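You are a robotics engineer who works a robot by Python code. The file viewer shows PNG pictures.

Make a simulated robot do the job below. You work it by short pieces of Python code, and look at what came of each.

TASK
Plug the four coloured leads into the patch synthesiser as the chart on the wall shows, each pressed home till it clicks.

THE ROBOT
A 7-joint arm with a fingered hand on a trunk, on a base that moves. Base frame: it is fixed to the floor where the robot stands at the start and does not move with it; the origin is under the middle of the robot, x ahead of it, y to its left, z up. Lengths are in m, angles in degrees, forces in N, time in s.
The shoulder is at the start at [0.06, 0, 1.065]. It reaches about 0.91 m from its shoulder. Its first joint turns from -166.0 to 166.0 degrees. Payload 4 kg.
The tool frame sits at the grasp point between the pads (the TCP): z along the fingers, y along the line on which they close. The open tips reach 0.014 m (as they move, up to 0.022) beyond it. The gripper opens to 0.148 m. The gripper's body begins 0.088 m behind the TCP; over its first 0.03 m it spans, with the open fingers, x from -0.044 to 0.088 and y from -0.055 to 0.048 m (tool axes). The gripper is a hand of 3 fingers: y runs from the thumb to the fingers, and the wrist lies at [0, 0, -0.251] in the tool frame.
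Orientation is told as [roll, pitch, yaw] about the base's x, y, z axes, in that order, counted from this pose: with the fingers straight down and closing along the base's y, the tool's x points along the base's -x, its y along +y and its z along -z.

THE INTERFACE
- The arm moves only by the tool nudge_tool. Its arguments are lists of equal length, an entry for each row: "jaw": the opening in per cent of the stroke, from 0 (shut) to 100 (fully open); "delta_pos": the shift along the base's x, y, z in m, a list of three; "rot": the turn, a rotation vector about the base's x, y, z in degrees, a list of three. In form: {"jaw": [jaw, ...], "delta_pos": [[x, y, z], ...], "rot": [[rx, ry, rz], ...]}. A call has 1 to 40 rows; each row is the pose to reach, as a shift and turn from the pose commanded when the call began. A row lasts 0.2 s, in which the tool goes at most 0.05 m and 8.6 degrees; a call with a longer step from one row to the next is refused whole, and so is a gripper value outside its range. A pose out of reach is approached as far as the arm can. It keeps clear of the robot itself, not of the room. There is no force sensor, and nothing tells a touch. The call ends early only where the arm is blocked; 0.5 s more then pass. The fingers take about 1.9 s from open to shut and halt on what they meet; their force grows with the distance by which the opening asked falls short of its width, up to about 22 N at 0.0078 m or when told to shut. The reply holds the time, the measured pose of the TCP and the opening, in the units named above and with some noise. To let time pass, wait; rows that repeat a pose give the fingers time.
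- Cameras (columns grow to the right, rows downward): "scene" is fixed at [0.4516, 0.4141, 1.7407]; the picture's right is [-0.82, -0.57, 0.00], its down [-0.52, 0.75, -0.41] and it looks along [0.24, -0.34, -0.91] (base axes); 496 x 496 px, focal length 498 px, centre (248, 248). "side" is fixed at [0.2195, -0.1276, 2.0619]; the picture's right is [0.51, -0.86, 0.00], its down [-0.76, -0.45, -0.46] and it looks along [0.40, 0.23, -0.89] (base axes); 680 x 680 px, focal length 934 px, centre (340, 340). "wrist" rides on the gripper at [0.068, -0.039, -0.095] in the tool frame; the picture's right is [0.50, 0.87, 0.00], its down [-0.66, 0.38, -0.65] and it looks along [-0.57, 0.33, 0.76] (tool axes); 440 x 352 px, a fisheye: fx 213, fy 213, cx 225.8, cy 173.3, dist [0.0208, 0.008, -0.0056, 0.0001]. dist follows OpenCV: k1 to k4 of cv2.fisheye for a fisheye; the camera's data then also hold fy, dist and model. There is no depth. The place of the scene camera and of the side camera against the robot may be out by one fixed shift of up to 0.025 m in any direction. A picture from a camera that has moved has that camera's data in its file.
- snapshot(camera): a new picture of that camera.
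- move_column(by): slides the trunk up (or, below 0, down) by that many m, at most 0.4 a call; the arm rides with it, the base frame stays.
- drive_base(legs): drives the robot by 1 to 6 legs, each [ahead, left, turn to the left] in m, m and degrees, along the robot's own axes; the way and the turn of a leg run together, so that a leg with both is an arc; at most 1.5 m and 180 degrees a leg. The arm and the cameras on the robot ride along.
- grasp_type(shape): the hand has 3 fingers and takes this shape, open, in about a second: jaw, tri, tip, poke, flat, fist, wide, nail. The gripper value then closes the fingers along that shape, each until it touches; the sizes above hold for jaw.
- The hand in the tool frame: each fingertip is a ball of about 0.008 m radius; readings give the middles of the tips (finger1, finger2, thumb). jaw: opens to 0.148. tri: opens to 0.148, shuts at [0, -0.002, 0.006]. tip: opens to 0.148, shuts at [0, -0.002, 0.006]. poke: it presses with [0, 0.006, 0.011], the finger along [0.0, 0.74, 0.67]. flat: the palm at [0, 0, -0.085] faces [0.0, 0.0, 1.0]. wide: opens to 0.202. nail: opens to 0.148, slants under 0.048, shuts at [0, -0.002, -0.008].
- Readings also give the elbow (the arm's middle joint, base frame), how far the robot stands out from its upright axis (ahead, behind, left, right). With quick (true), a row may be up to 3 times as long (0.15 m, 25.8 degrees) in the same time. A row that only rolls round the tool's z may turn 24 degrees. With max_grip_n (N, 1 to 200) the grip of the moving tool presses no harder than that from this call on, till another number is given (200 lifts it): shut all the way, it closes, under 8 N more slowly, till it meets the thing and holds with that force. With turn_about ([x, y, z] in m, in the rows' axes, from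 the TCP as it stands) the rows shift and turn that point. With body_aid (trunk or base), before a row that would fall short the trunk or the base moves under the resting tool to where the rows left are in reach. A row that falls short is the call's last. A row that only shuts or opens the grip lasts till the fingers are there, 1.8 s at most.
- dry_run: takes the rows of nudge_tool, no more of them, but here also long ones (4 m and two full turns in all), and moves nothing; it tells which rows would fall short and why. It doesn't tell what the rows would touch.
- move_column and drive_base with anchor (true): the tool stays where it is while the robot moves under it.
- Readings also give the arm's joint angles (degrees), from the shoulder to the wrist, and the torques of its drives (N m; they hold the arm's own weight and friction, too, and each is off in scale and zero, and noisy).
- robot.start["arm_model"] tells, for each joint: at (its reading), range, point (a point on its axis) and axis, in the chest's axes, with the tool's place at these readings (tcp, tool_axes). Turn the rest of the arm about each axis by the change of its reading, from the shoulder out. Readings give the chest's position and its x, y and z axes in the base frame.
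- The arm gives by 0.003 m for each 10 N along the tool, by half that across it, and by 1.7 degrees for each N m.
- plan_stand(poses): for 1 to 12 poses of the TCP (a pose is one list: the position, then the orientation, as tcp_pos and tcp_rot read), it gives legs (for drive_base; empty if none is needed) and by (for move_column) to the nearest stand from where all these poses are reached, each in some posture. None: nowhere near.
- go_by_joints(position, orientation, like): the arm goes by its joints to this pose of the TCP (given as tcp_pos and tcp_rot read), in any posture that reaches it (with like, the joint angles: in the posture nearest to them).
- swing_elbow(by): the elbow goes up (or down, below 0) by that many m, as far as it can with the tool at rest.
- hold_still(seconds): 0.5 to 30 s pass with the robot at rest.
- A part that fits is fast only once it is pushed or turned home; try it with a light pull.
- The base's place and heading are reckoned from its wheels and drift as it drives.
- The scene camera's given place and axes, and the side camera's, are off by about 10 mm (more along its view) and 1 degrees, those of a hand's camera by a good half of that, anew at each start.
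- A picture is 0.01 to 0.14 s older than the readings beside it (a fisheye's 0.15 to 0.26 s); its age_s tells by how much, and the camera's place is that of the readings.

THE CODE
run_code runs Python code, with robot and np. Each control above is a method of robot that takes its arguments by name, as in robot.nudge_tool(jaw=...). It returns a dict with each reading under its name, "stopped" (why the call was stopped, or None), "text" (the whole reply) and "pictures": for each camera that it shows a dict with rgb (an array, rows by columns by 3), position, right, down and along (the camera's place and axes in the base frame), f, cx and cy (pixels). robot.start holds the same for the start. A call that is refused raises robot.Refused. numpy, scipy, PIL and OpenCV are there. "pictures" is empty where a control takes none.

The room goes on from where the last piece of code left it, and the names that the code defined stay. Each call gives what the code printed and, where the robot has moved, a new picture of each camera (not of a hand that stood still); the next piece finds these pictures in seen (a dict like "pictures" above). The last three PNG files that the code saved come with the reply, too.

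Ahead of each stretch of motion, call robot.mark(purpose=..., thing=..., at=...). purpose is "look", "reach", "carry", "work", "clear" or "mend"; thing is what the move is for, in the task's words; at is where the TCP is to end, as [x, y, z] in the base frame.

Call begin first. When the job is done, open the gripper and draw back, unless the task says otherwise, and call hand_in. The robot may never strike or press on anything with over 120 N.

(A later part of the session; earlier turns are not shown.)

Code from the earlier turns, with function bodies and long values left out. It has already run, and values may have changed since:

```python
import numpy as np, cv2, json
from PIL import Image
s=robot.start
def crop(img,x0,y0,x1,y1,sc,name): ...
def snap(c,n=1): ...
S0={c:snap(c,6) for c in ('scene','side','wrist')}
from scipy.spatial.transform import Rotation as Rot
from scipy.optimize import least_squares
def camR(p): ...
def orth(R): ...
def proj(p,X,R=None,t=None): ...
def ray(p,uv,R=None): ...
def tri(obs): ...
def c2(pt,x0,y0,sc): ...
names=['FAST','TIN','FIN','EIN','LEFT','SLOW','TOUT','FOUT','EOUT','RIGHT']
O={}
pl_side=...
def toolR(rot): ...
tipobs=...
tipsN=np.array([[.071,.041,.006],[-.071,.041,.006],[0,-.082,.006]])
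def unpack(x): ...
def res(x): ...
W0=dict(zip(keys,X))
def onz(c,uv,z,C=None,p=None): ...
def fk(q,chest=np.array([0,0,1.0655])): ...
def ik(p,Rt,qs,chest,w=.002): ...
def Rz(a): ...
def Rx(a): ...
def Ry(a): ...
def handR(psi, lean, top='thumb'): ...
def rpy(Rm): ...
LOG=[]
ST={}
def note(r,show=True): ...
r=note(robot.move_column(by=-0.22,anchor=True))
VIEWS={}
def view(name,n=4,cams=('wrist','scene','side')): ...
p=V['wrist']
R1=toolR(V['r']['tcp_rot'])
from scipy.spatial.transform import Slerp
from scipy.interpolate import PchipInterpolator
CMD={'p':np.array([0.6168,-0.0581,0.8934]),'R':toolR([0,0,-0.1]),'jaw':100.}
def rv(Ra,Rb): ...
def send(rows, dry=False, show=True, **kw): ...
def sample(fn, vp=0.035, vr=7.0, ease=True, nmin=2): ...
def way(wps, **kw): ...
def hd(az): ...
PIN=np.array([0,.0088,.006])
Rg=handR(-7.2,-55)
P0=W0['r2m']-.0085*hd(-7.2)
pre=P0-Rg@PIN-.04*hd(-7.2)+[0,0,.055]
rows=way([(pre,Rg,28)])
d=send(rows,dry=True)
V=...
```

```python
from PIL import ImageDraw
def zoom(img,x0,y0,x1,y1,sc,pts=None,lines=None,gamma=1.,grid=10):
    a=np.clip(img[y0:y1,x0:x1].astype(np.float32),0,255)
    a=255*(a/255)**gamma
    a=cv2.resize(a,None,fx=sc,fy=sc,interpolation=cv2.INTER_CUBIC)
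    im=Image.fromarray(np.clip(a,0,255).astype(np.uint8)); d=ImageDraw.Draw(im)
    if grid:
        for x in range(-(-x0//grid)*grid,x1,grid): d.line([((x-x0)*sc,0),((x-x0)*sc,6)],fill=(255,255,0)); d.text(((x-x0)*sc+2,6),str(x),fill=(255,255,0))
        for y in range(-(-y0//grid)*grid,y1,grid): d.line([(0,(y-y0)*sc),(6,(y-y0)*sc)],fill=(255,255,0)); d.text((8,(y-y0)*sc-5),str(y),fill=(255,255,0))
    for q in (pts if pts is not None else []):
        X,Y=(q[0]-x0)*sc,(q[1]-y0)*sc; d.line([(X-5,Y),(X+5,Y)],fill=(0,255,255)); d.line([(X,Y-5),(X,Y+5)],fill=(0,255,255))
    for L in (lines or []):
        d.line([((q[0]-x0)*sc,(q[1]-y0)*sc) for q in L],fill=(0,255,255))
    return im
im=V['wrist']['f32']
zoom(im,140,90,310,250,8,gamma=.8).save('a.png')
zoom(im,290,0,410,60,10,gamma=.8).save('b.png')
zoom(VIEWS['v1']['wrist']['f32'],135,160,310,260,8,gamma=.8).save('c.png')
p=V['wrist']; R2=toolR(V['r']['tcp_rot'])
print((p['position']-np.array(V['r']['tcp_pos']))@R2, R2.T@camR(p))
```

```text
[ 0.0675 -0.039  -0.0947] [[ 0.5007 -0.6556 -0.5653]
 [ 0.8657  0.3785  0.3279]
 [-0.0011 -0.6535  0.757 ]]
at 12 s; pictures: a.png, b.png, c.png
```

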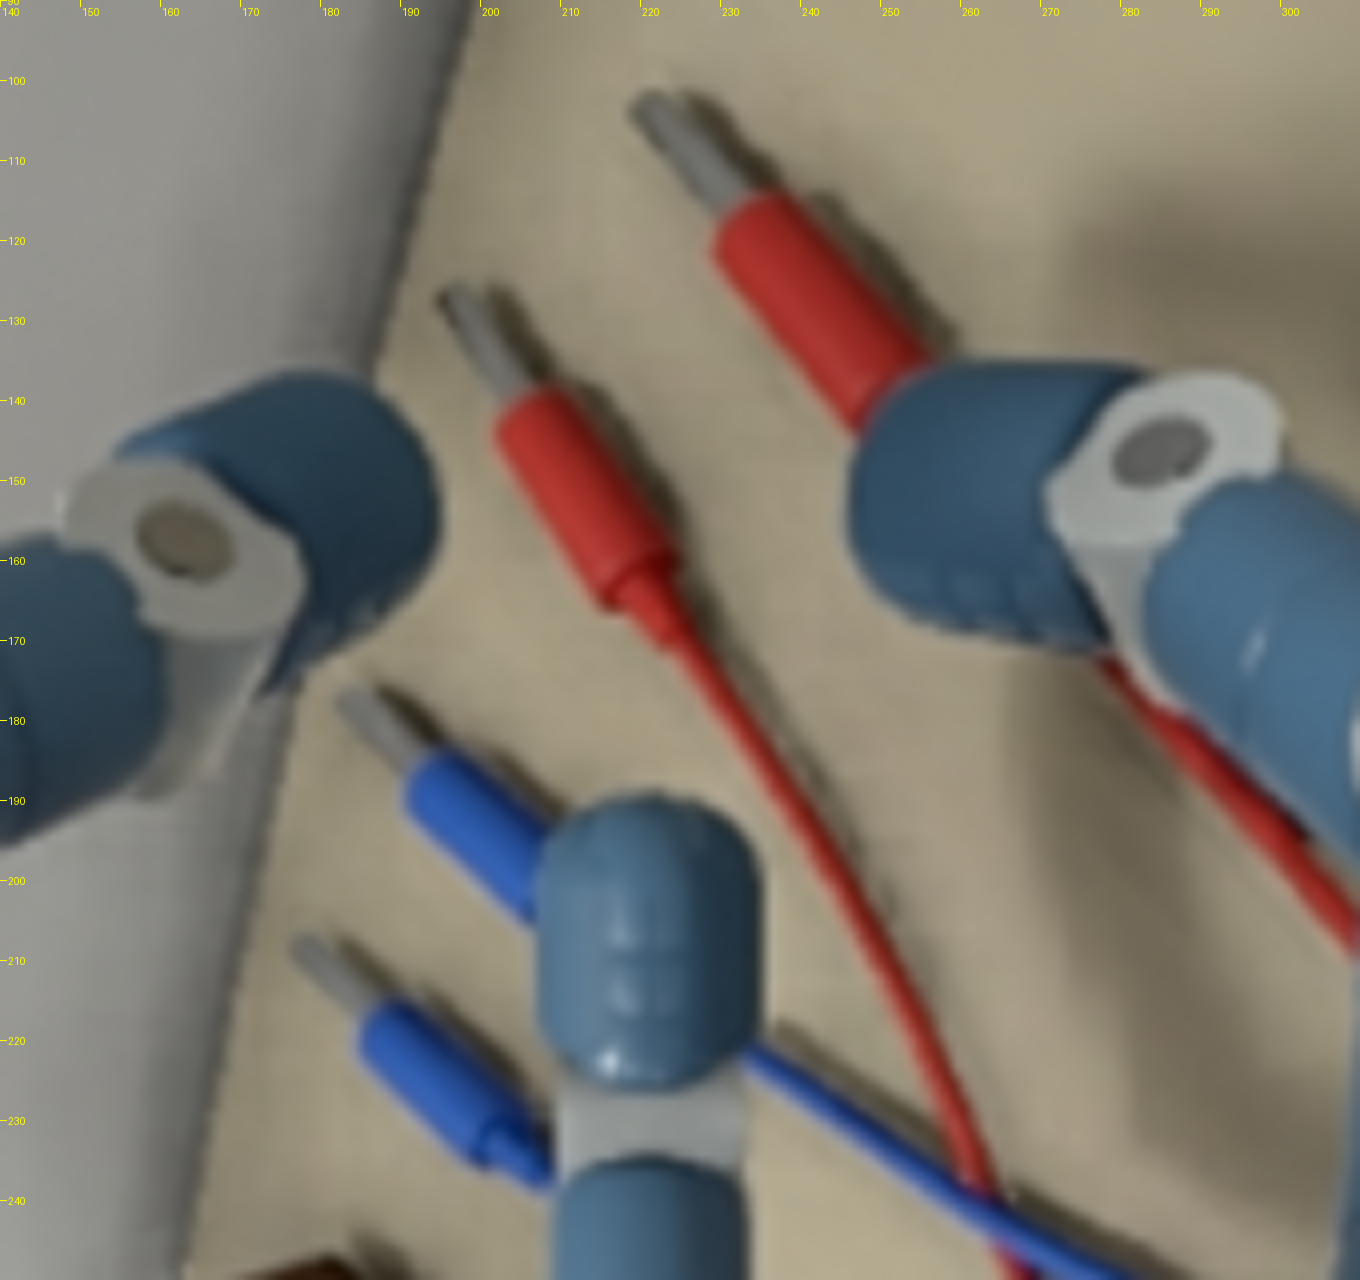

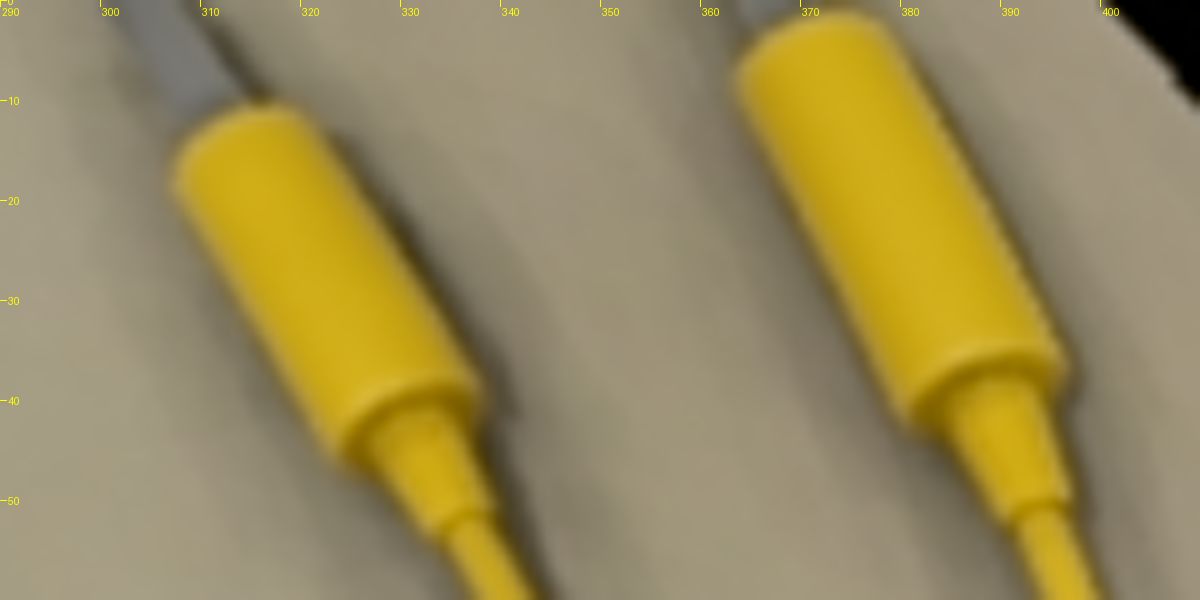

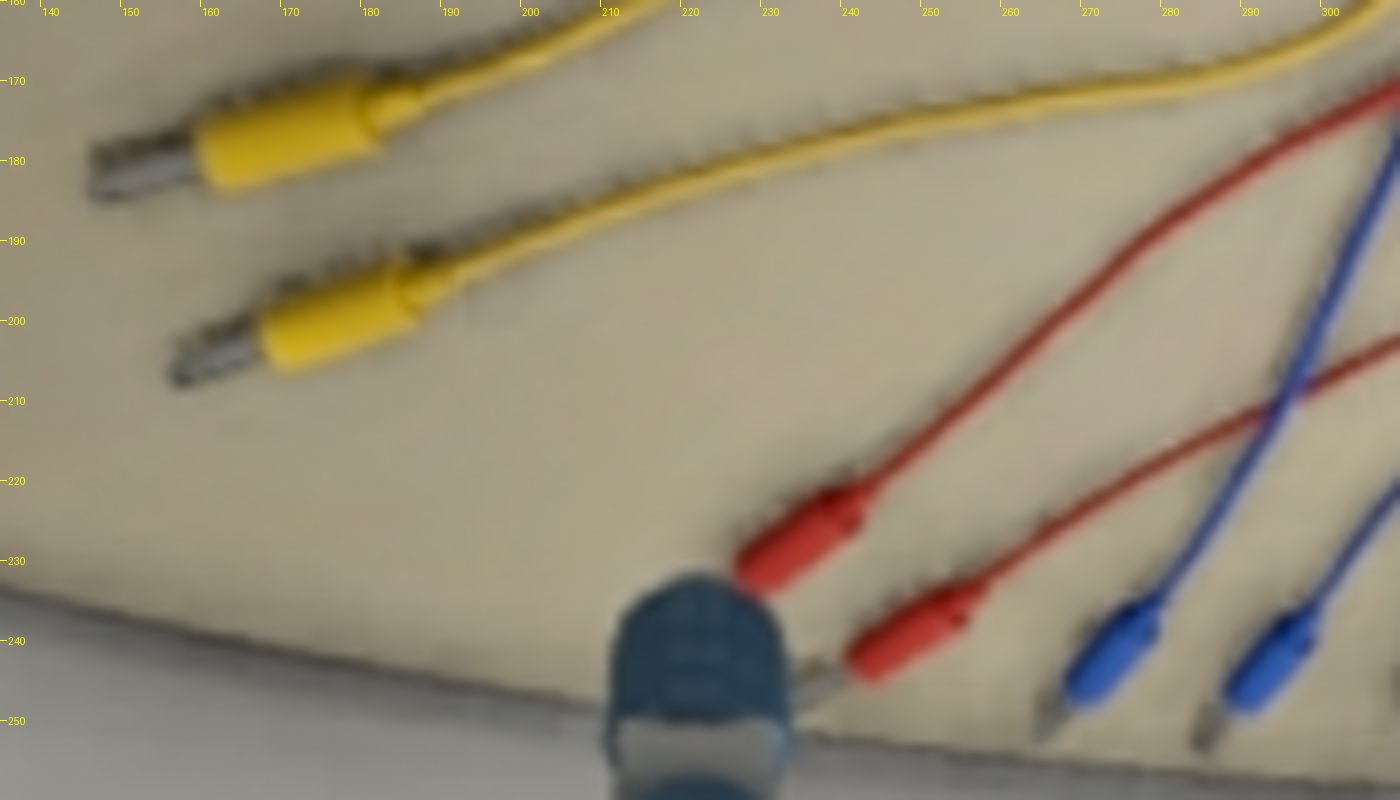

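```python
CAMP=np.array([.0675,-.039,-.0947]); 
_al=np.array([-.5657,.3266,.7571]);_al/=np.linalg.norm(_al);_ri=np.array([.5,.8660254,0]); CAMR=orth(np.array([_ri,np.cross(_al,_ri),_al]).T)
OBS=[] # (view,cam,point,uv,sigma)
for k,o in O.items():
    if k[-1]=='m' :
        if 'wrist' in o: OBS.append(('v0','wrist',k,o['wrist'],.5))
        continue
    for c,uv in o.items(): OBS.append(('v0',c,k,uv,(.25 if k in names and c!='wrist' else .5)*(2 if k[-1]=='t' else 1)))
def add(v,c,d,x0,y0,sc,sg=.4):
    for k,uv in d.items(): OBS.append((v,c,k,c2(uv,x0,y0,sc),sg*(2 if k[-1]=='t' else 1)))
add('v2','wrist',dict(r2f=(754,226),r2t=(645,100),r1f=(532,416),r1b=(641,580),r1t=(450,292),b2f=(431,781),b2t=(347,693),b1f=(385,1031),b1b=(501,1136),b1t=(300,940)),140,90,8)
add('v2','wrist',dict(y1f=(240,152),y1b=(411,427),y2f=(811,55),y2b=(985,392)),290,0,10)
add('v1','wrist',dict(y2f=(209,155),y2b=(372,114),y2t=(92,187),y1f=(273,343),y1b=(409,295),y1t=(171,376),r2f=(750,578),r2b=(850,505),r1f=(860,669),r1b=(956,604),b2f=(1080,697),b2b=(1144,617),b1f=(1240,705),b1b=(1303,630)),135,160,8)
add('v1','wrist',dict(g1f=(116,147),g1b=(112,222),SLOW=(1346,560),TOUT=(1303,560),FOUT=(1253,560),FAST=(1284,612),TIN=(1240,614)),80,100,4,.7)
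add('v2','wrist',dict(LEFT=(506,901),EIN=(496,958)),0,0,3,.7)
TIPO=[('v0',c,tipsN[i],np.array(uv),1.5) for c,i,uv in tipobs]
TIPO+=[('v1','scene',tipsN[0],c2((818,830),255,150,10),1.),('v1','scene',tipsN[1],c2((172,435),255,150,10),1.),('v1','side',tipsN[2],c2((728,752),430,460,10),1.)]
rr=.0245; t2=np.array([[.866*rr,.5*rr,.0045],[-.866*rr,.5*rr,.0045],[0,-rr,.0045]])
TIPO+=[('v2','wrist',t2[i],c2(uv,140,90,8),1.) for i,uv in enumerate([(975,495),(650,900),(318,495)])]
def toolpose(V):
    p=V['wrist']; Rt=orth(camR(p))@CAMR.T; return np.array(p['position'])-Rt@CAMP,Rt
def rvm(v): return Rot.from_rotvec(v).as_matrix()
CAL={}
def bundle(verbose=True):
    vs=sorted({o[0] for o in OBS}|{o[0] for o in TIPO}); pk=sorted({o[2] for o in OBS if o[2][-1]!='m'})
    TP={v:toolpose(VIEWS[v]) for v in vs}; FR={c:orth(camR(S0[c])) for c in('side','scene')}
    nv=len(vs); i0=21+4
    def un(x):
        C={c:(rvm(x[6*i+3:6*i+6])@FR[c],S0[c]['position']+x[6*i:6*i+3]+x[18:21]) for i,c in enumerate(('side','scene'))}
        mp=CAMP+x[12:15]; mR=rvm(x[15:18])@CAMR
        T={v:(TP[v][0]+x[i0+6*i:i0+6*i+3],rvm(x[i0+6*i+3:i0+6*i+6])@TP[v][1]) for i,v in enumerate(vs)}
        X=dict(zip(pk,x[i0+6*nv:].reshape(-1,3)))
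        return C,mp,mR,T,X
    def rs(x,det=False):
        C,mp,mR,T,X=un(x); r=[]; zs,zp,Lb,Lp=x[21:25]
        cam=lambda v,c:(T[v][1]@mR,T[v][0]+T[v][1]@mp) if c=='wrist' else C[c]
        for v,c,k,uv,sg in OBS:
            Xk=(X[k[:-1]+'f']+X[k[:-1]+'b'])/2 if k[-1]=='m' else X[k]
            e=proj(S0[c],Xk,*cam(v,c))[0]-uv; r+=list(e/sg)
            if det and np.linalg.norm(e)/sg>2.5: print('  big',v,c,k,e.round(1))
        for v,c,tp,uv,sg in TIPO:
            e=proj(S0[c],T[v][0]+T[v][1]@tp,*cam(v,c))[0]-uv; r+=list(e/sg)
            if det: print('  tip',v,c,e.round(1))
        for k in pk:
            r.append((X[k][2]-(zs if k in names else zp))/(.0002 if k in names else .0006))
            if k[-1]=='f': r.append((np.linalg.norm(X[k]-X[k[:-1]+'b'])-Lb)/.0003); r.append((np.linalg.norm(X[k]-X[k[:-1]+'t'])-Lp)/.0003)
        for i in range(3):
            kk=.55 if i==2 else 1
            r+=list(x[6*i:6*i+3]/(.008*kk))+list(x[6*i+3:6*i+6]/(np.radians(.8)*kk))
        r+=list(x[18:21]/.013)
        for i,v in enumerate(vs):
            sp=np.array([.005,.005,.0004]) if v=='v0' else .0003; sr=np.radians([.08,.08,.5] if v=='v0' else .08)
            r+=list(x[i0+6*i:i0+6*i+3]/sp)+list(x[i0+6*i+3:i0+6*i+6]/sr)
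        return np.array(r)
    x0=np.r_[np.zeros(21),.818,.772,.033,.028,np.zeros(6*nv),np.array([W0[k] for k in pk]).ravel()]
    so=least_squares(rs,x0,loss='soft_l1',f_scale=2.); x=so.x
    C,mp,mR,T,X=un(x); CAL.update(C=C,mp=mp,mR=mR,T=T,X=X,zs=x[21],zp=x[22],Lb=x[23],Lp=x[24])
    sd=np.sqrt(np.diag(np.linalg.inv(so.jac.T@so.jac)))
    if verbose:
        rs(x,True); print('cost',so.cost,len(so.fun)); print('mount',x[12:15]*1000,'+-',sd[12:15]*1000,np.degrees(x[15:18]),'+-',np.degrees(sd[15:18])); print('zs zp Lb Lp',x[21:25],sd[21:25]); print('v0 drift',x[i0:i0+6])
bundle()
X=CAL['X']
for k in names: print(k,X[k])
for k in pl_side:
    t,f,b=[X[k+q] for q in 'tfb']; print(k,(f+b)/2,np.degrees(np.arctan2(*(t-b)[[1,0]])).round(1))
```

```text
tip v0 scene [-0. -1.]
  tip v0 scene [ 2.2 -0.4]
  tip v0 side [-1.8 -0.2]
  tip v0 wrist [-0.3  1. ]
  tip v0 wrist [-0.3 -0.6]
  tip v0 wrist [-1.   0.2]
  tip v1 scene [ 0.6 -1.5]
  tip v1 scene [ 2.2 -0.4]
  tip v1 side [-0.5  1.2]
  tip v2 wrist [-4.5  1.7]
  tip v2 wrist [-0.1 -4.6]
  tip v2 wrist [3.9 2. ]
cost 69.36681951873028 363
mount [ 4.3539  0.0026 -0.5612] +- [0.6422 0.5879 0.8107] [-0.0566  0.7375 -0.1603] +- [0.134  0.1429 0.1456]
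zs zp Lb Lp [0.8132 0.7649 0.0335 0.0281] [0.0012 0.001  0.0003 0.0005]
v0 drift [ 0.0054 -0.0004  0.      0.0001 -0.0004 -0.0013]
FAST [0.6808 0.5079 0.8131]
TIN [0.6967 0.4562 0.8132]
FIN [0.7123 0.4044 0.8132]
EIN [0.7279 0.3529 0.8132]
LEFT [0.7436 0.3011 0.8132]
SLOW [0.6255 0.491  0.8132]
TOUT [0.6411 0.4391 0.8132]
FOUT [0.6569 0.3875 0.8132]
EOUT [0.6726 0.3359 0.8132]
RIGHT [0.6883 0.2843 0.8132]
b1 [0.803  0.2178 0.7649] 17.3
b2 [0.8169 0.1739 0.7651] 13.7
r1 [0.8316 0.1207 0.765 ] -7.4
r2 [0.8106 0.0762 0.7649] -7.1
y1 [ 0.7912 -0.0406  0.7651] -34.2
y2 [ 0.7508 -0.0663  0.7652] -41.2
g1 [ 0.7436 -0.1647  0.7651] -171.7
g2 [ 0.7495 -0.2111  0.765 ] -171.9
at 12 s; pictures: none, as the robot has not moved
```

```python
TIPO=[(v,c,tp,uv,(6. if c=='wrist' else 2.)) for v,c,tp,uv,sg in TIPO]
bundle()
X=CAL['X']
for k in ('r1','r2'):
    t,f,b=[X[k+q] for q in 'tfb']; print(k,(f+b)/2,np.degrees(np.arctan2(*(t-b)[[1,0]])).round(1))
PW=S0['wrist']
def wray(uv): return CAL['mp'],ray(PW,uv,CAL['mR'])
def wproj(Xt): return proj(PW,Xt,CAL['mR'],CAL['mp'])
def onplane(uv,n,d):
    o,dr=wray(uv); n=np.array(n); return o+dr*(d-o@n)/(dr@n)
e1=np.array([.866,.5,0]);n1=np.array([.5,-.866,0]); e3=np.array([0,-1.,0]);n3=np.array([1.,0,0])
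for nm,uv,e,n in [('f1 mid',c2((992,537),0,0,3),e1,n1),('f1 dist',c2((1161,451),140,90,8),e1,n1),('th mid',c2((309,535),0,0,3),e3,n3),('th dist',c2((185,541),140,90,8),e3,n3),('f1 mid open',c2((1092,533),0,0,3),e1,n1),('f1 dist open',c2((1059,372),0,0,3),e1,n1),('th mid open',c2((228,531),0,0,3),e3,n3),('th dist open',c2((261,377),0,0,3),e3,n3)]:
    q=onplane(uv,n,.0095); print(nm,'r',round(q@e,4),'z',round(q[2],4))
def circ(c,r,n=40):
    o=CAL['mp']; d=c-o; L=np.linalg.norm(d); d=d/L; a=np.cross(d,[0,1,0]);a/=np.linalg.norm(a);b=np.cross(d,a)
    return wproj(np.array([c+r*(a*np.cos(t)+b*np.sin(t)) for t in np.linspace(0,2*np.pi,n)]))
zoom(V['wrist']['f32'],140,110,320,250,7,lines=[circ(np.array(t),.008) for t in V['r']['fingertips']]).save('a.png')
zoom(S0['wrist']['f32'],60,80,390,270,4,lines=[circ(np.array(t),.008) for t in s['fingertips']]).save('b.png')
```

```text
tip v0 scene [-0.4 -1.3]
  tip v0 scene [ 1.9 -0.4]
  tip v0 side [-2.3 -0.1]
  tip v0 wrist [-2.6  3.4]
  tip v0 wrist [-0.2 -0.9]
  tip v0 wrist [1.  2.8]
  tip v1 scene [-0.  -1.6]
  tip v1 scene [ 1.7 -0.2]
  tip v1 side [-0.9  0.8]
  tip v2 wrist [-5.5  3.4]
  tip v2 wrist [-0.2 -4. ]
  tip v2 wrist [4.4 3.7]
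cost 43.57427017245281 363
mount [ 6.7947 -0.7532 -1.7946] +- [1.1744 1.119  1.5626] [-0.0228  0.5506 -0.0464] +- [0.1468 0.1631 0.2024]
zs zp Lb Lp [0.8147 0.7664 0.0335 0.0281] [0.0017 0.0017 0.0003 0.0005]
v0 drift [ 0.0045  0.0001  0.      0.     -0.0003 -0.0017]
r1 [0.831  0.1195 0.7665] -7.4
r2 [0.81   0.075  0.7664] -7.3
f1 mid r 0.0541 z -0.0423
f1 dist r 0.0423 z -0.0119
th mid r 0.0556 z -0.0425
th dist r 0.0362 z -0.0166
f1 mid open r 0.0653 z -0.048
f1 dist open r 0.0765 z -0.0173
th mid open r 0.0651 z -0.0472
th dist open r 0.0766 z -0.0175
at 12 s; pictures: a.png, b.png
```

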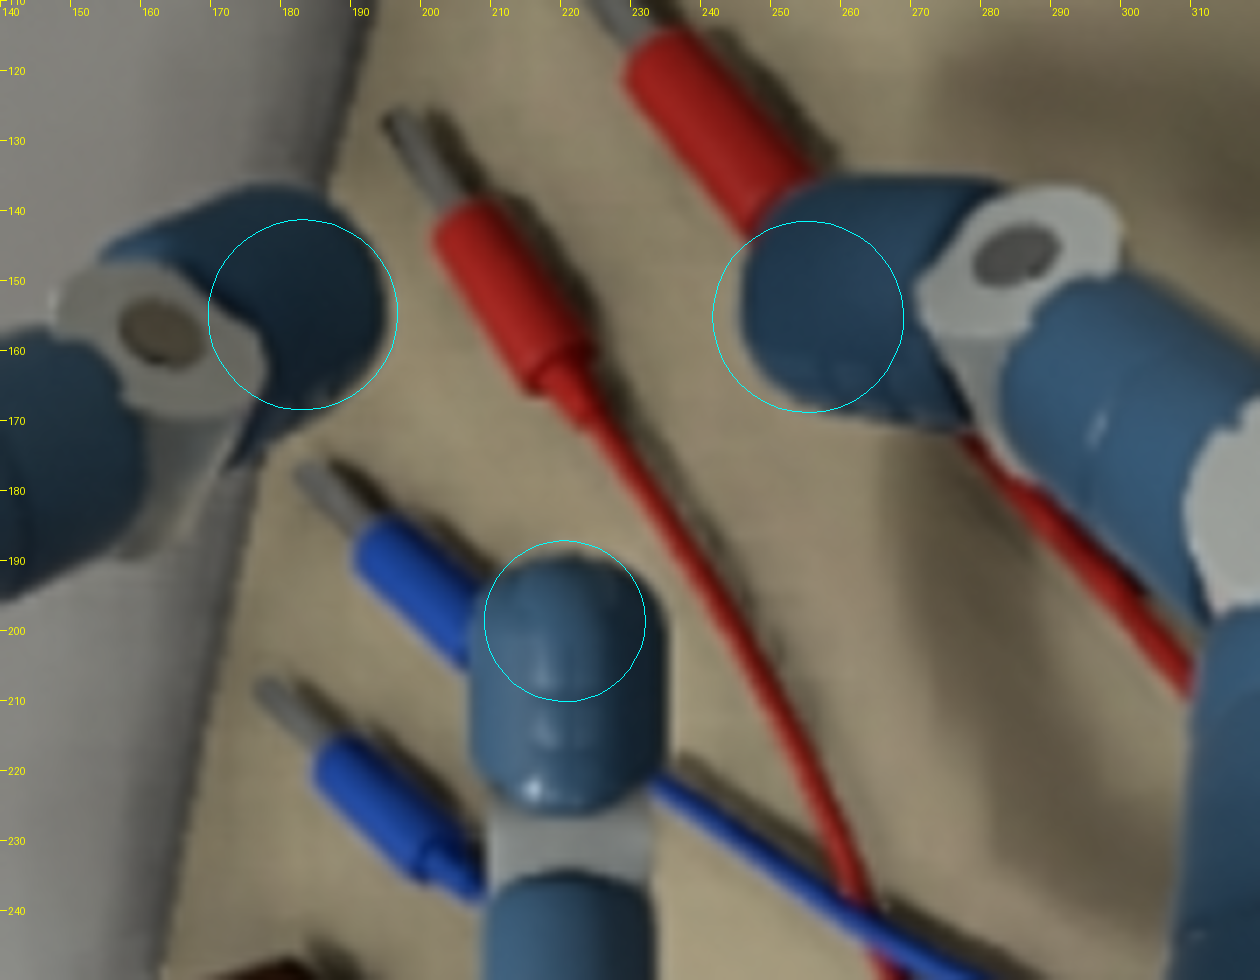

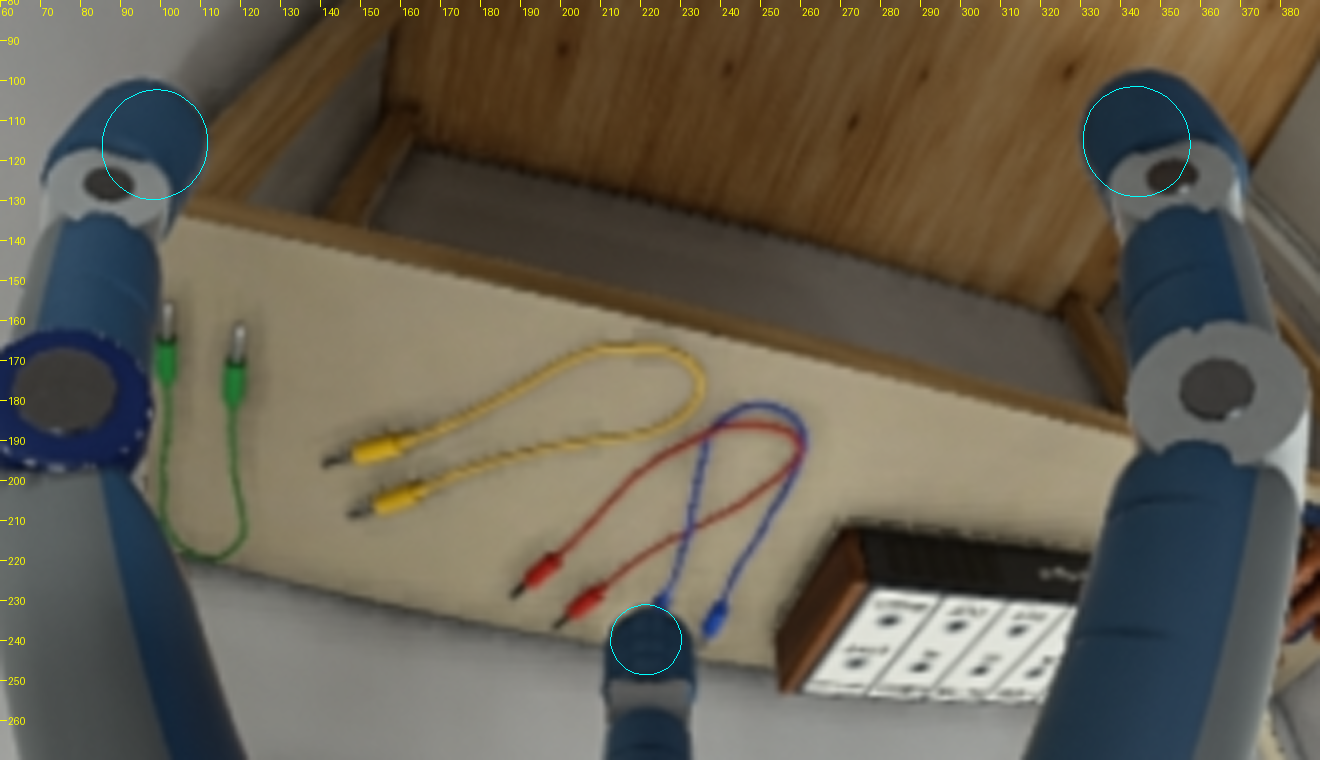

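```python
u=hd(-7.3); Rg=handR(-7.3,-50)
P0=X['r2f']-.025*u; P0[2]=.766
PIN=np.array([0,.0088,.004]); PINo=np.array([0,.012,.0045])
tgt=P0-Rg@PIN; tgt[2]=(P0+[0,0,.014]-Rg@PINo)[2]
rows=way([(tgt,Rg,28)],vp=.02); print(len(rows),tgt)
send(rows); V=view('v3',6)
zoom(V['wrist']['f32'],130,70,320,250,7,gamma=.8).save('a.png')
```

```text
6 [0.8045 0.0757 0.7921]
t 13.5 tcp [0.8022, 0.0752, 0.7908] [-50.1, -0.1, 82.7] w 0.0404 stopped None
 tips [[0.0237, 0.015, 0.0057], [-0.0247, 0.0142, 0.0059], [-0.0006, -0.0282, 0.0061]] 
 q [-2.1, 2.1, 14.3, 110.5, -44.1, 26.5, -123.8] tau [-0.15, -9.43, 0.02, -6.6, -0.43, -0.57, 0.08] 
 base [0.2045, 0.0016, -0.4] chest [0.2055, -0.0004, 0.7058]
 err mm [-2.3 -0.5 -1.3] deg [ 0.09 -0.11 -0.  ]
at 14 s; pictures: scene, wrist, side, a.png
```

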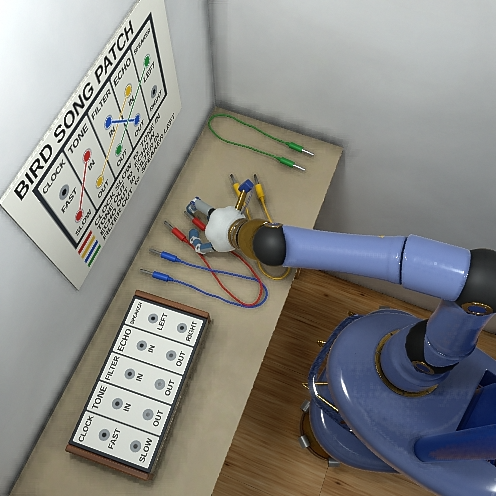

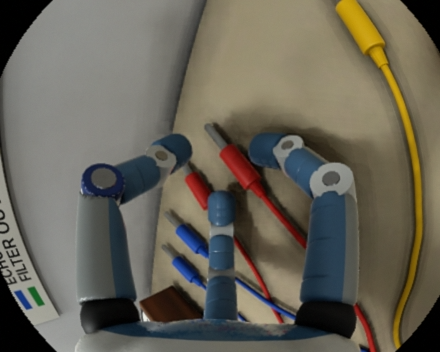

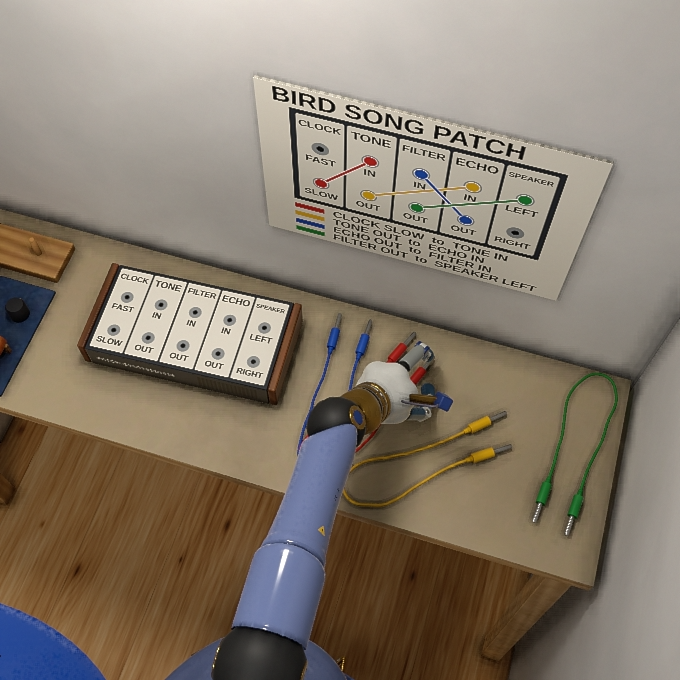

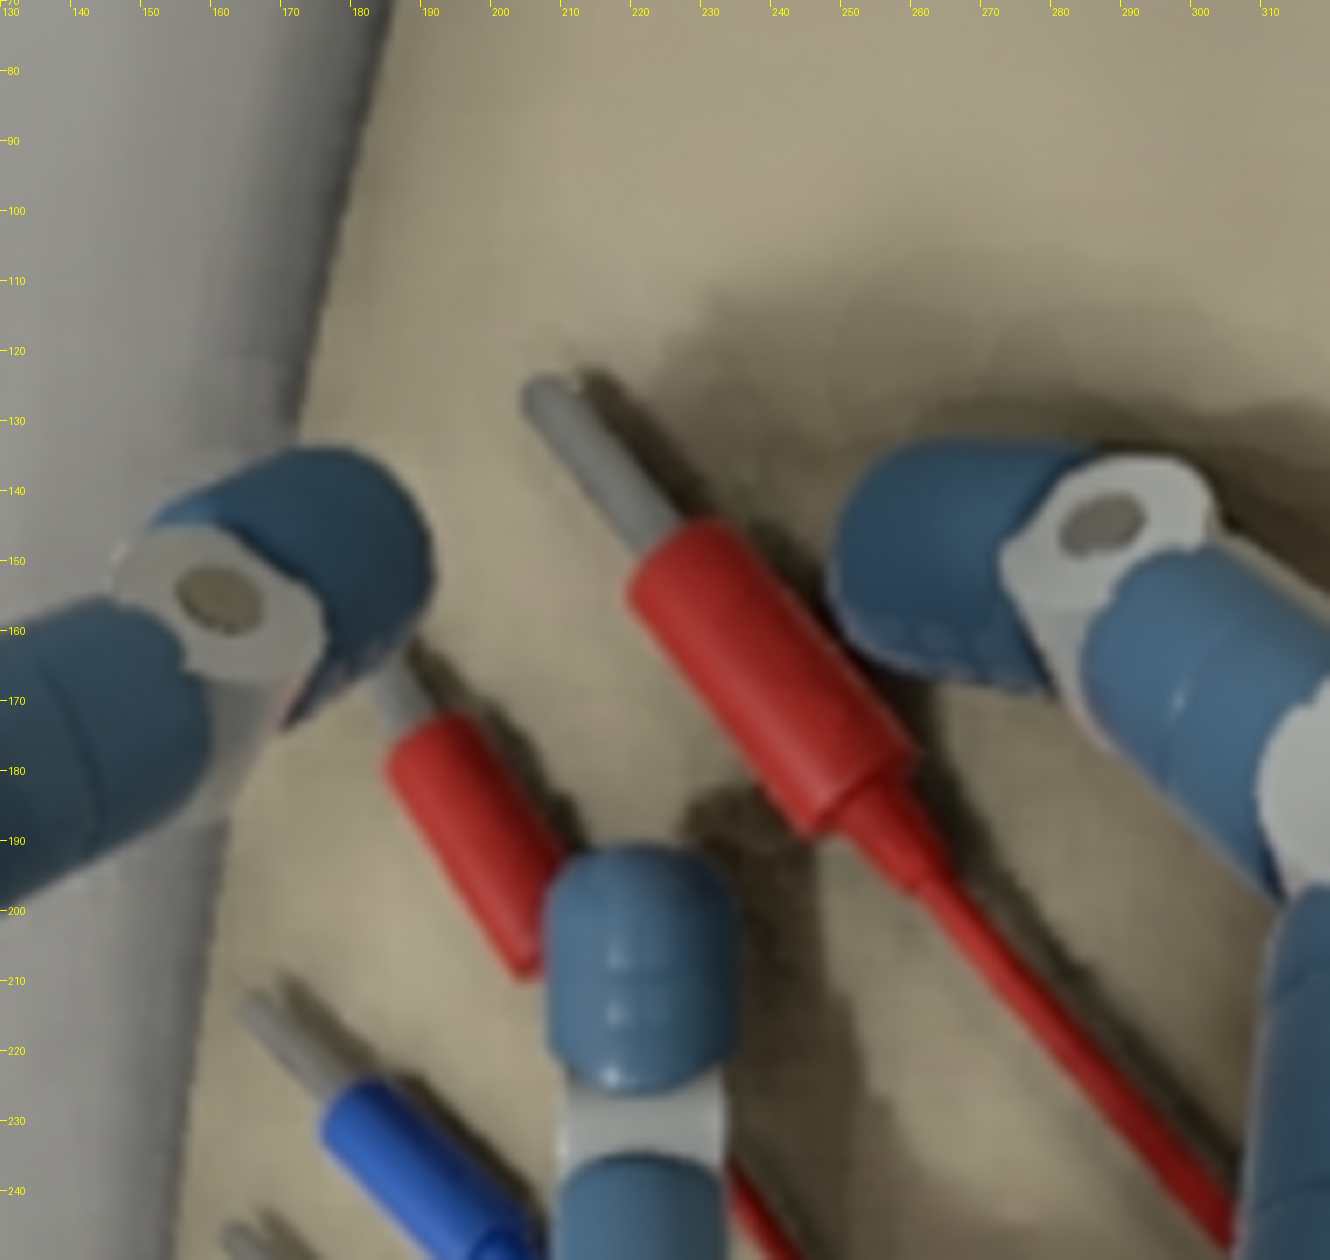

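```python
for v in('v1','v2','v3'): 
    tp,tR=toolpose(VIEWS[v]); print(v,tp,VIEWS[v]['r']['tcp_pos'],rpy(tR),VIEWS[v]['wrist']['age_s'])
add('v3','wrist',dict(r2f=(676,565),r2b=(860,795),r2t=(545,392),r1f=(427,748),b2f=(352,1112),b2t=(250,1000),b1t=(232,1232)),130,70,7)
TIPO=[t for t in TIPO if t[0]!='v2']
rr=.0283; t3=np.array([[.866*rr,.5*rr,.006],[-.866*rr,.5*rr,.006],[0,-rr,.006]])
TIPO+=[('v3','wrist',t3[i],c2(uv,130,70,7),3.) for i,uv in enumerate([(935,560),(641,935),(325,555)])]
bundle(); X=CAL['X']
tp,tR=CAL['T']['v3']
for k in('r2t','r2f','r2b'): print(k,X[k],(X[k]-tp)@tR)
print('tips world',tp+t3@tR.T)
def cyl_outline(f,b,r,pr):
    a=(f-b)/np.linalg.norm(f-b); e=np.cross(a,[.3,.5,.8]);e/=np.linalg.norm(e);g=np.cross(a,e)
    t=np.linspace(0,2*np.pi,36)[:,None]; ring=r*(np.cos(t)*e+np.sin(t)*g)
    Q=np.vstack([pr(b+(f-b)*w+ring) for w in np.linspace(0,1,5)]).astype(np.float32)
    H=cv2.convexHull(Q)[:,0]; return np.vstack([H,H[:1]])
f_,b_,t_=[(X[k]-tp)@tR for k in('r2f','r2b','r2t')]
zoom(V['wrist']['f32'],150,100,300,230,9,gamma=.8,lines=[circ(t,.008) for t in t3]+[cyl_outline(f_,b_,.007,wproj),cyl_outline(t_,f_,.00318,wproj)]).save('a.png')
```

```text
v1 [ 0.6171 -0.0591  0.8931] [0.617, -0.0583, 0.8934] [-0.0674  0.0498 -0.1134] 0.204
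v2 [0.7532 0.0795 0.8375] [0.7533, 0.0795, 0.8377] [-54.8417  -0.0539  82.8142] 0.196
v3 [0.8036 0.0748 0.7901] [0.8022, 0.0752, 0.7908] [-50.0258  -0.0799  82.816 ] 0.191
  big v1 wrist b2f [ 0.5 -0.9]
  tip v0 scene [-0.7 -1.2]
  tip v0 scene [ 1.7 -0.2]
  tip v0 side [-2.2 -0.2]
  tip v0 wrist [-3.   4.1]
  tip v0 wrist [ 0.2 -0.7]
  tip v0 wrist [1.8 4. ]
  tip v1 scene [-0.2 -1.5]
  tip v1 scene [ 1.5 -0.1]
  tip v1 side [-1.1  0.5]
  tip v3 wrist [-1.5  1.9]
  tip v3 wrist [-0.1 -2.5]
  tip v3 wrist [2.8 3.2]
cost 61.049696159949576 383
mount [ 7.2658 -1.3636 -2.1279] +- [1.0624 0.9997 1.4927] [-0.1069  0.6319  0.0431] +- [0.1439 0.1517 0.1881]
zs zp Lb Lp [0.8149 0.766  0.0331 0.0281] [0.0017 0.0016 0.0003 0.0004]
v0 drift [ 0.0046 -0.0001  0.0001  0.     -0.0004 -0.0008]
r2t [0.8542 0.0687 0.7658] [-0.0004 -0.0132  0.0548]
r2f [0.8264 0.0727 0.7659] [-0.0008  0.0047  0.0333]
r2b [0.7937 0.0768 0.7661] [-0.0008  0.0257  0.0079]
tips world [[0.7965 0.0509 0.7761]
 [0.8026 0.0996 0.7762]
 [0.8266 0.0717 0.8087]]
at 14 s; pictures: a.png
```

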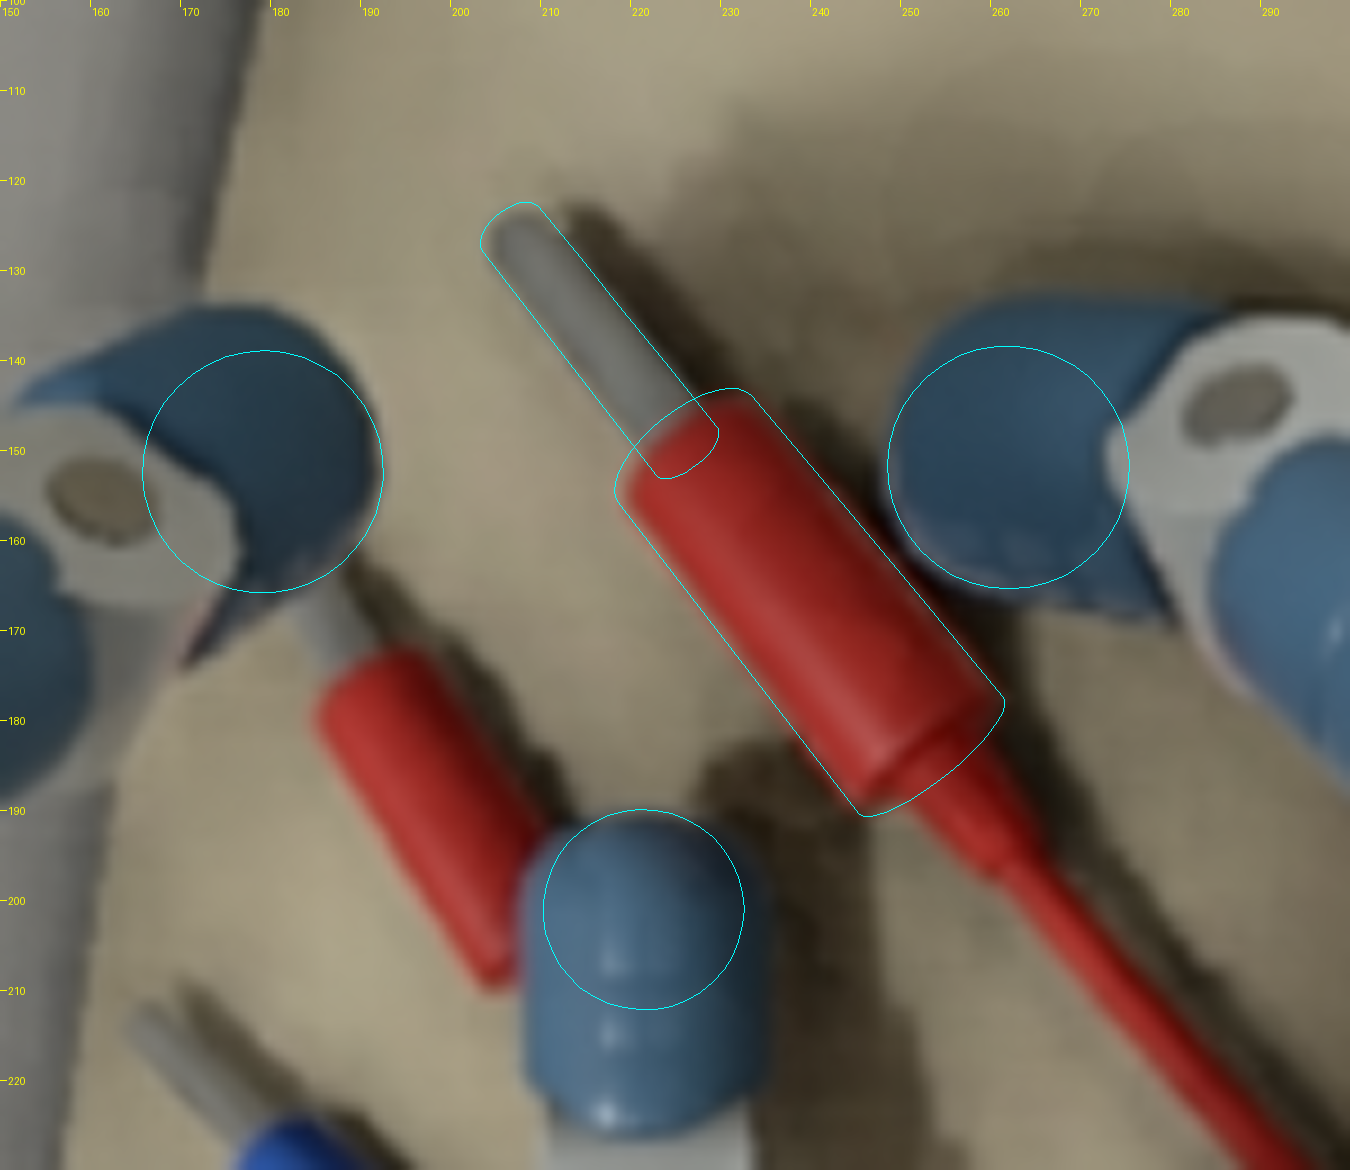

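```python
def tipz(Rm,r): return (Rm@np.array([0,r/2,.006]))
f=X['r2f']; u=hd(-7.3)
act=CAL['T']['v3'][0]*.67+.33*np.array(V['r']['tcp_pos']); OFF=act-CMD['p']; print(OFF)
G=f-.025*u-tipz(Rg,.0165); G[2]=.7597+.008-tipz(Rg,.0165)[2]
G1=G.copy(); G1[2]=.7597+.008-tipz(Rg,.0213)[2]
print(G,G1)
rows=way([(G1-OFF,Rg,18)],vp=.006); print(len(rows))
send(rows); V=view('v4',6); print(toolpose(V)[0])
zoom(V['wrist']['f32'],130,70,320,250,7,gamma=.8).save('a.png')
```

```text
[-0.001  -0.0009 -0.0013]
[0.8023 0.0758 0.7779] [0.8023 0.0758 0.7797]
4
t 14.8 tcp [0.8029, 0.0771, 0.7796] [-50.1, -0.1, 82.8] w 0.026 stopped None
 tips [[0.0123, 0.005, 0.0019], [-0.0108, 0.0043, 0.0016], [0.0009, -0.0124, 0.0011]] 
 q [-2.6, 2.5, 14.3, 112.0, -47.6, 25.4, -119.9] tau [0.22, -8.91, 0.02, -6.92, -0.29, -0.42, -0.01] 
 base [0.2045, 0.0016, -0.4] chest [0.2054, -0.0004, 0.7058]
 err mm [-0.5  0.4 -1.4] deg [ 0.09 -0.11  0.1 ]
[0.8019 0.0763 0.7797]
at 15 s; pictures: scene, wrist, side, a.png
```

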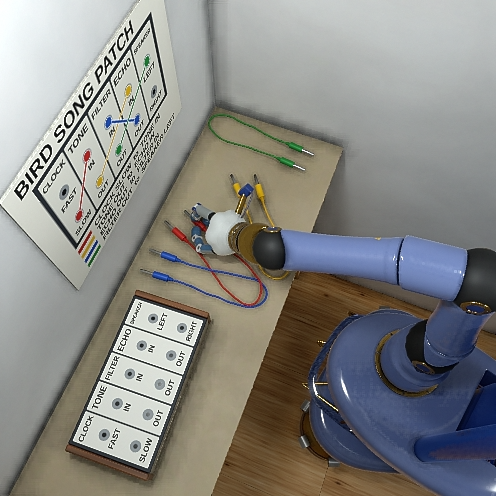

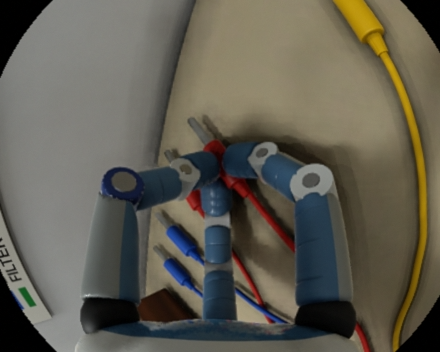

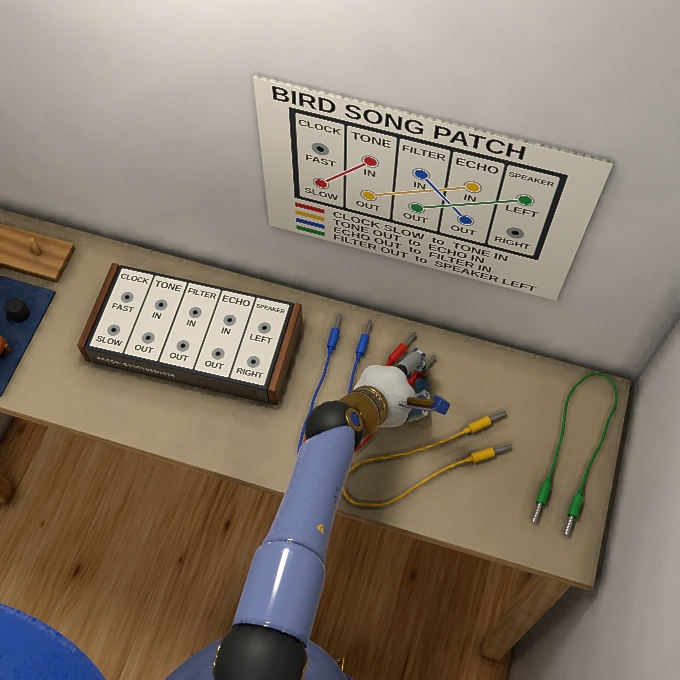

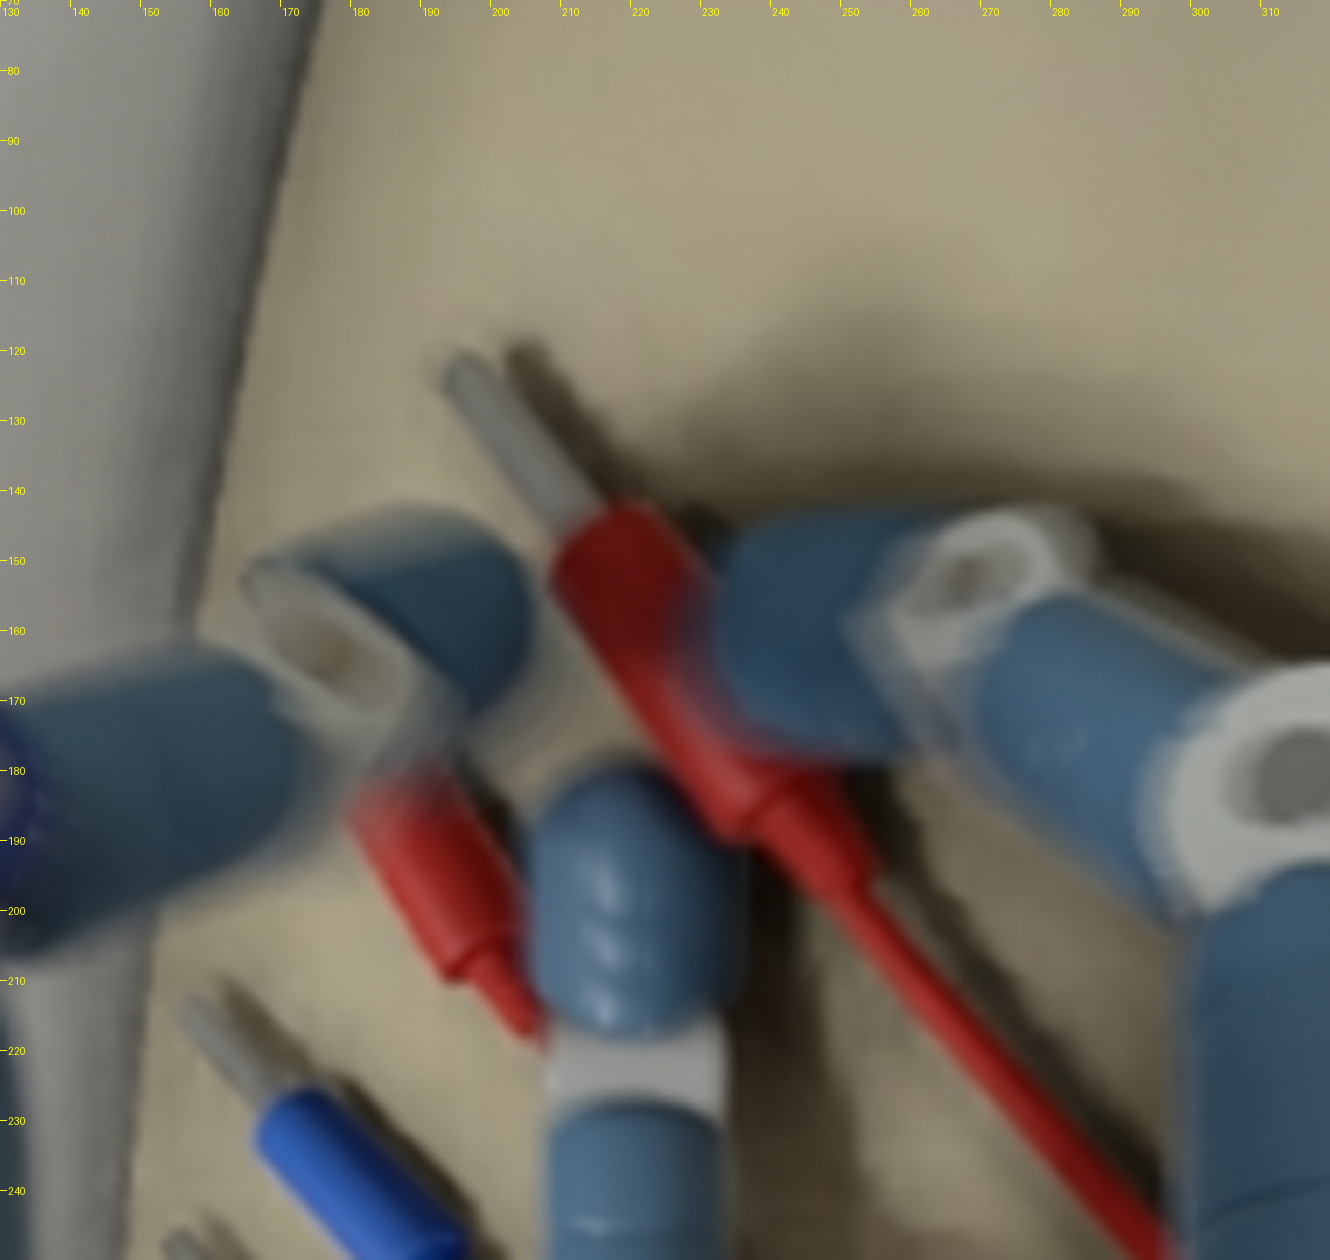

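```python
V=view('v4',4); tp,tR=toolpose(V); print(tp,V['wrist']['age_s'])
d=robot.dry_run(jaw=[18],delta_pos=[[0,0,0]],rot=[[0,0,0]]); print(d)
f_,b_,t_=[(X[k]-tp)@tR for k in('r2f','r2b','r2t')]
zoom(V['wrist']['f32'],130,70,320,250,7,gamma=.8,lines=[circ(np.array(t),.008) for t in V['r']['fingertips']]+[cyl_outline(f_,b_,.0063,wproj),cyl_outline(t_,f_,.003,wproj)]).save('a.png')
zoom(V['side']['f32'],370,320,460,430,9).save('b.png')
```

```text
[0.8019 0.0763 0.7798] 0.203
{'stopped': None, 'text': 'every row is in reach\nfingertips at the last pose, as now bent (base frame): [[0.799, 0.058, 0.769], [0.803, 0.094, 0.769], [0.819, 0.074, 0.792]]', 'every row is in reach': '', 'fingertips at the last pose, as now bent (base frame)': [[0.799, 0.058, 0.769], [0.803, 0.094, 0.769], [0.819, 0.074, 0.792]], 'pictures': {}}
at 15 s; pictures: scene, wrist, side, a.png, b.png
```

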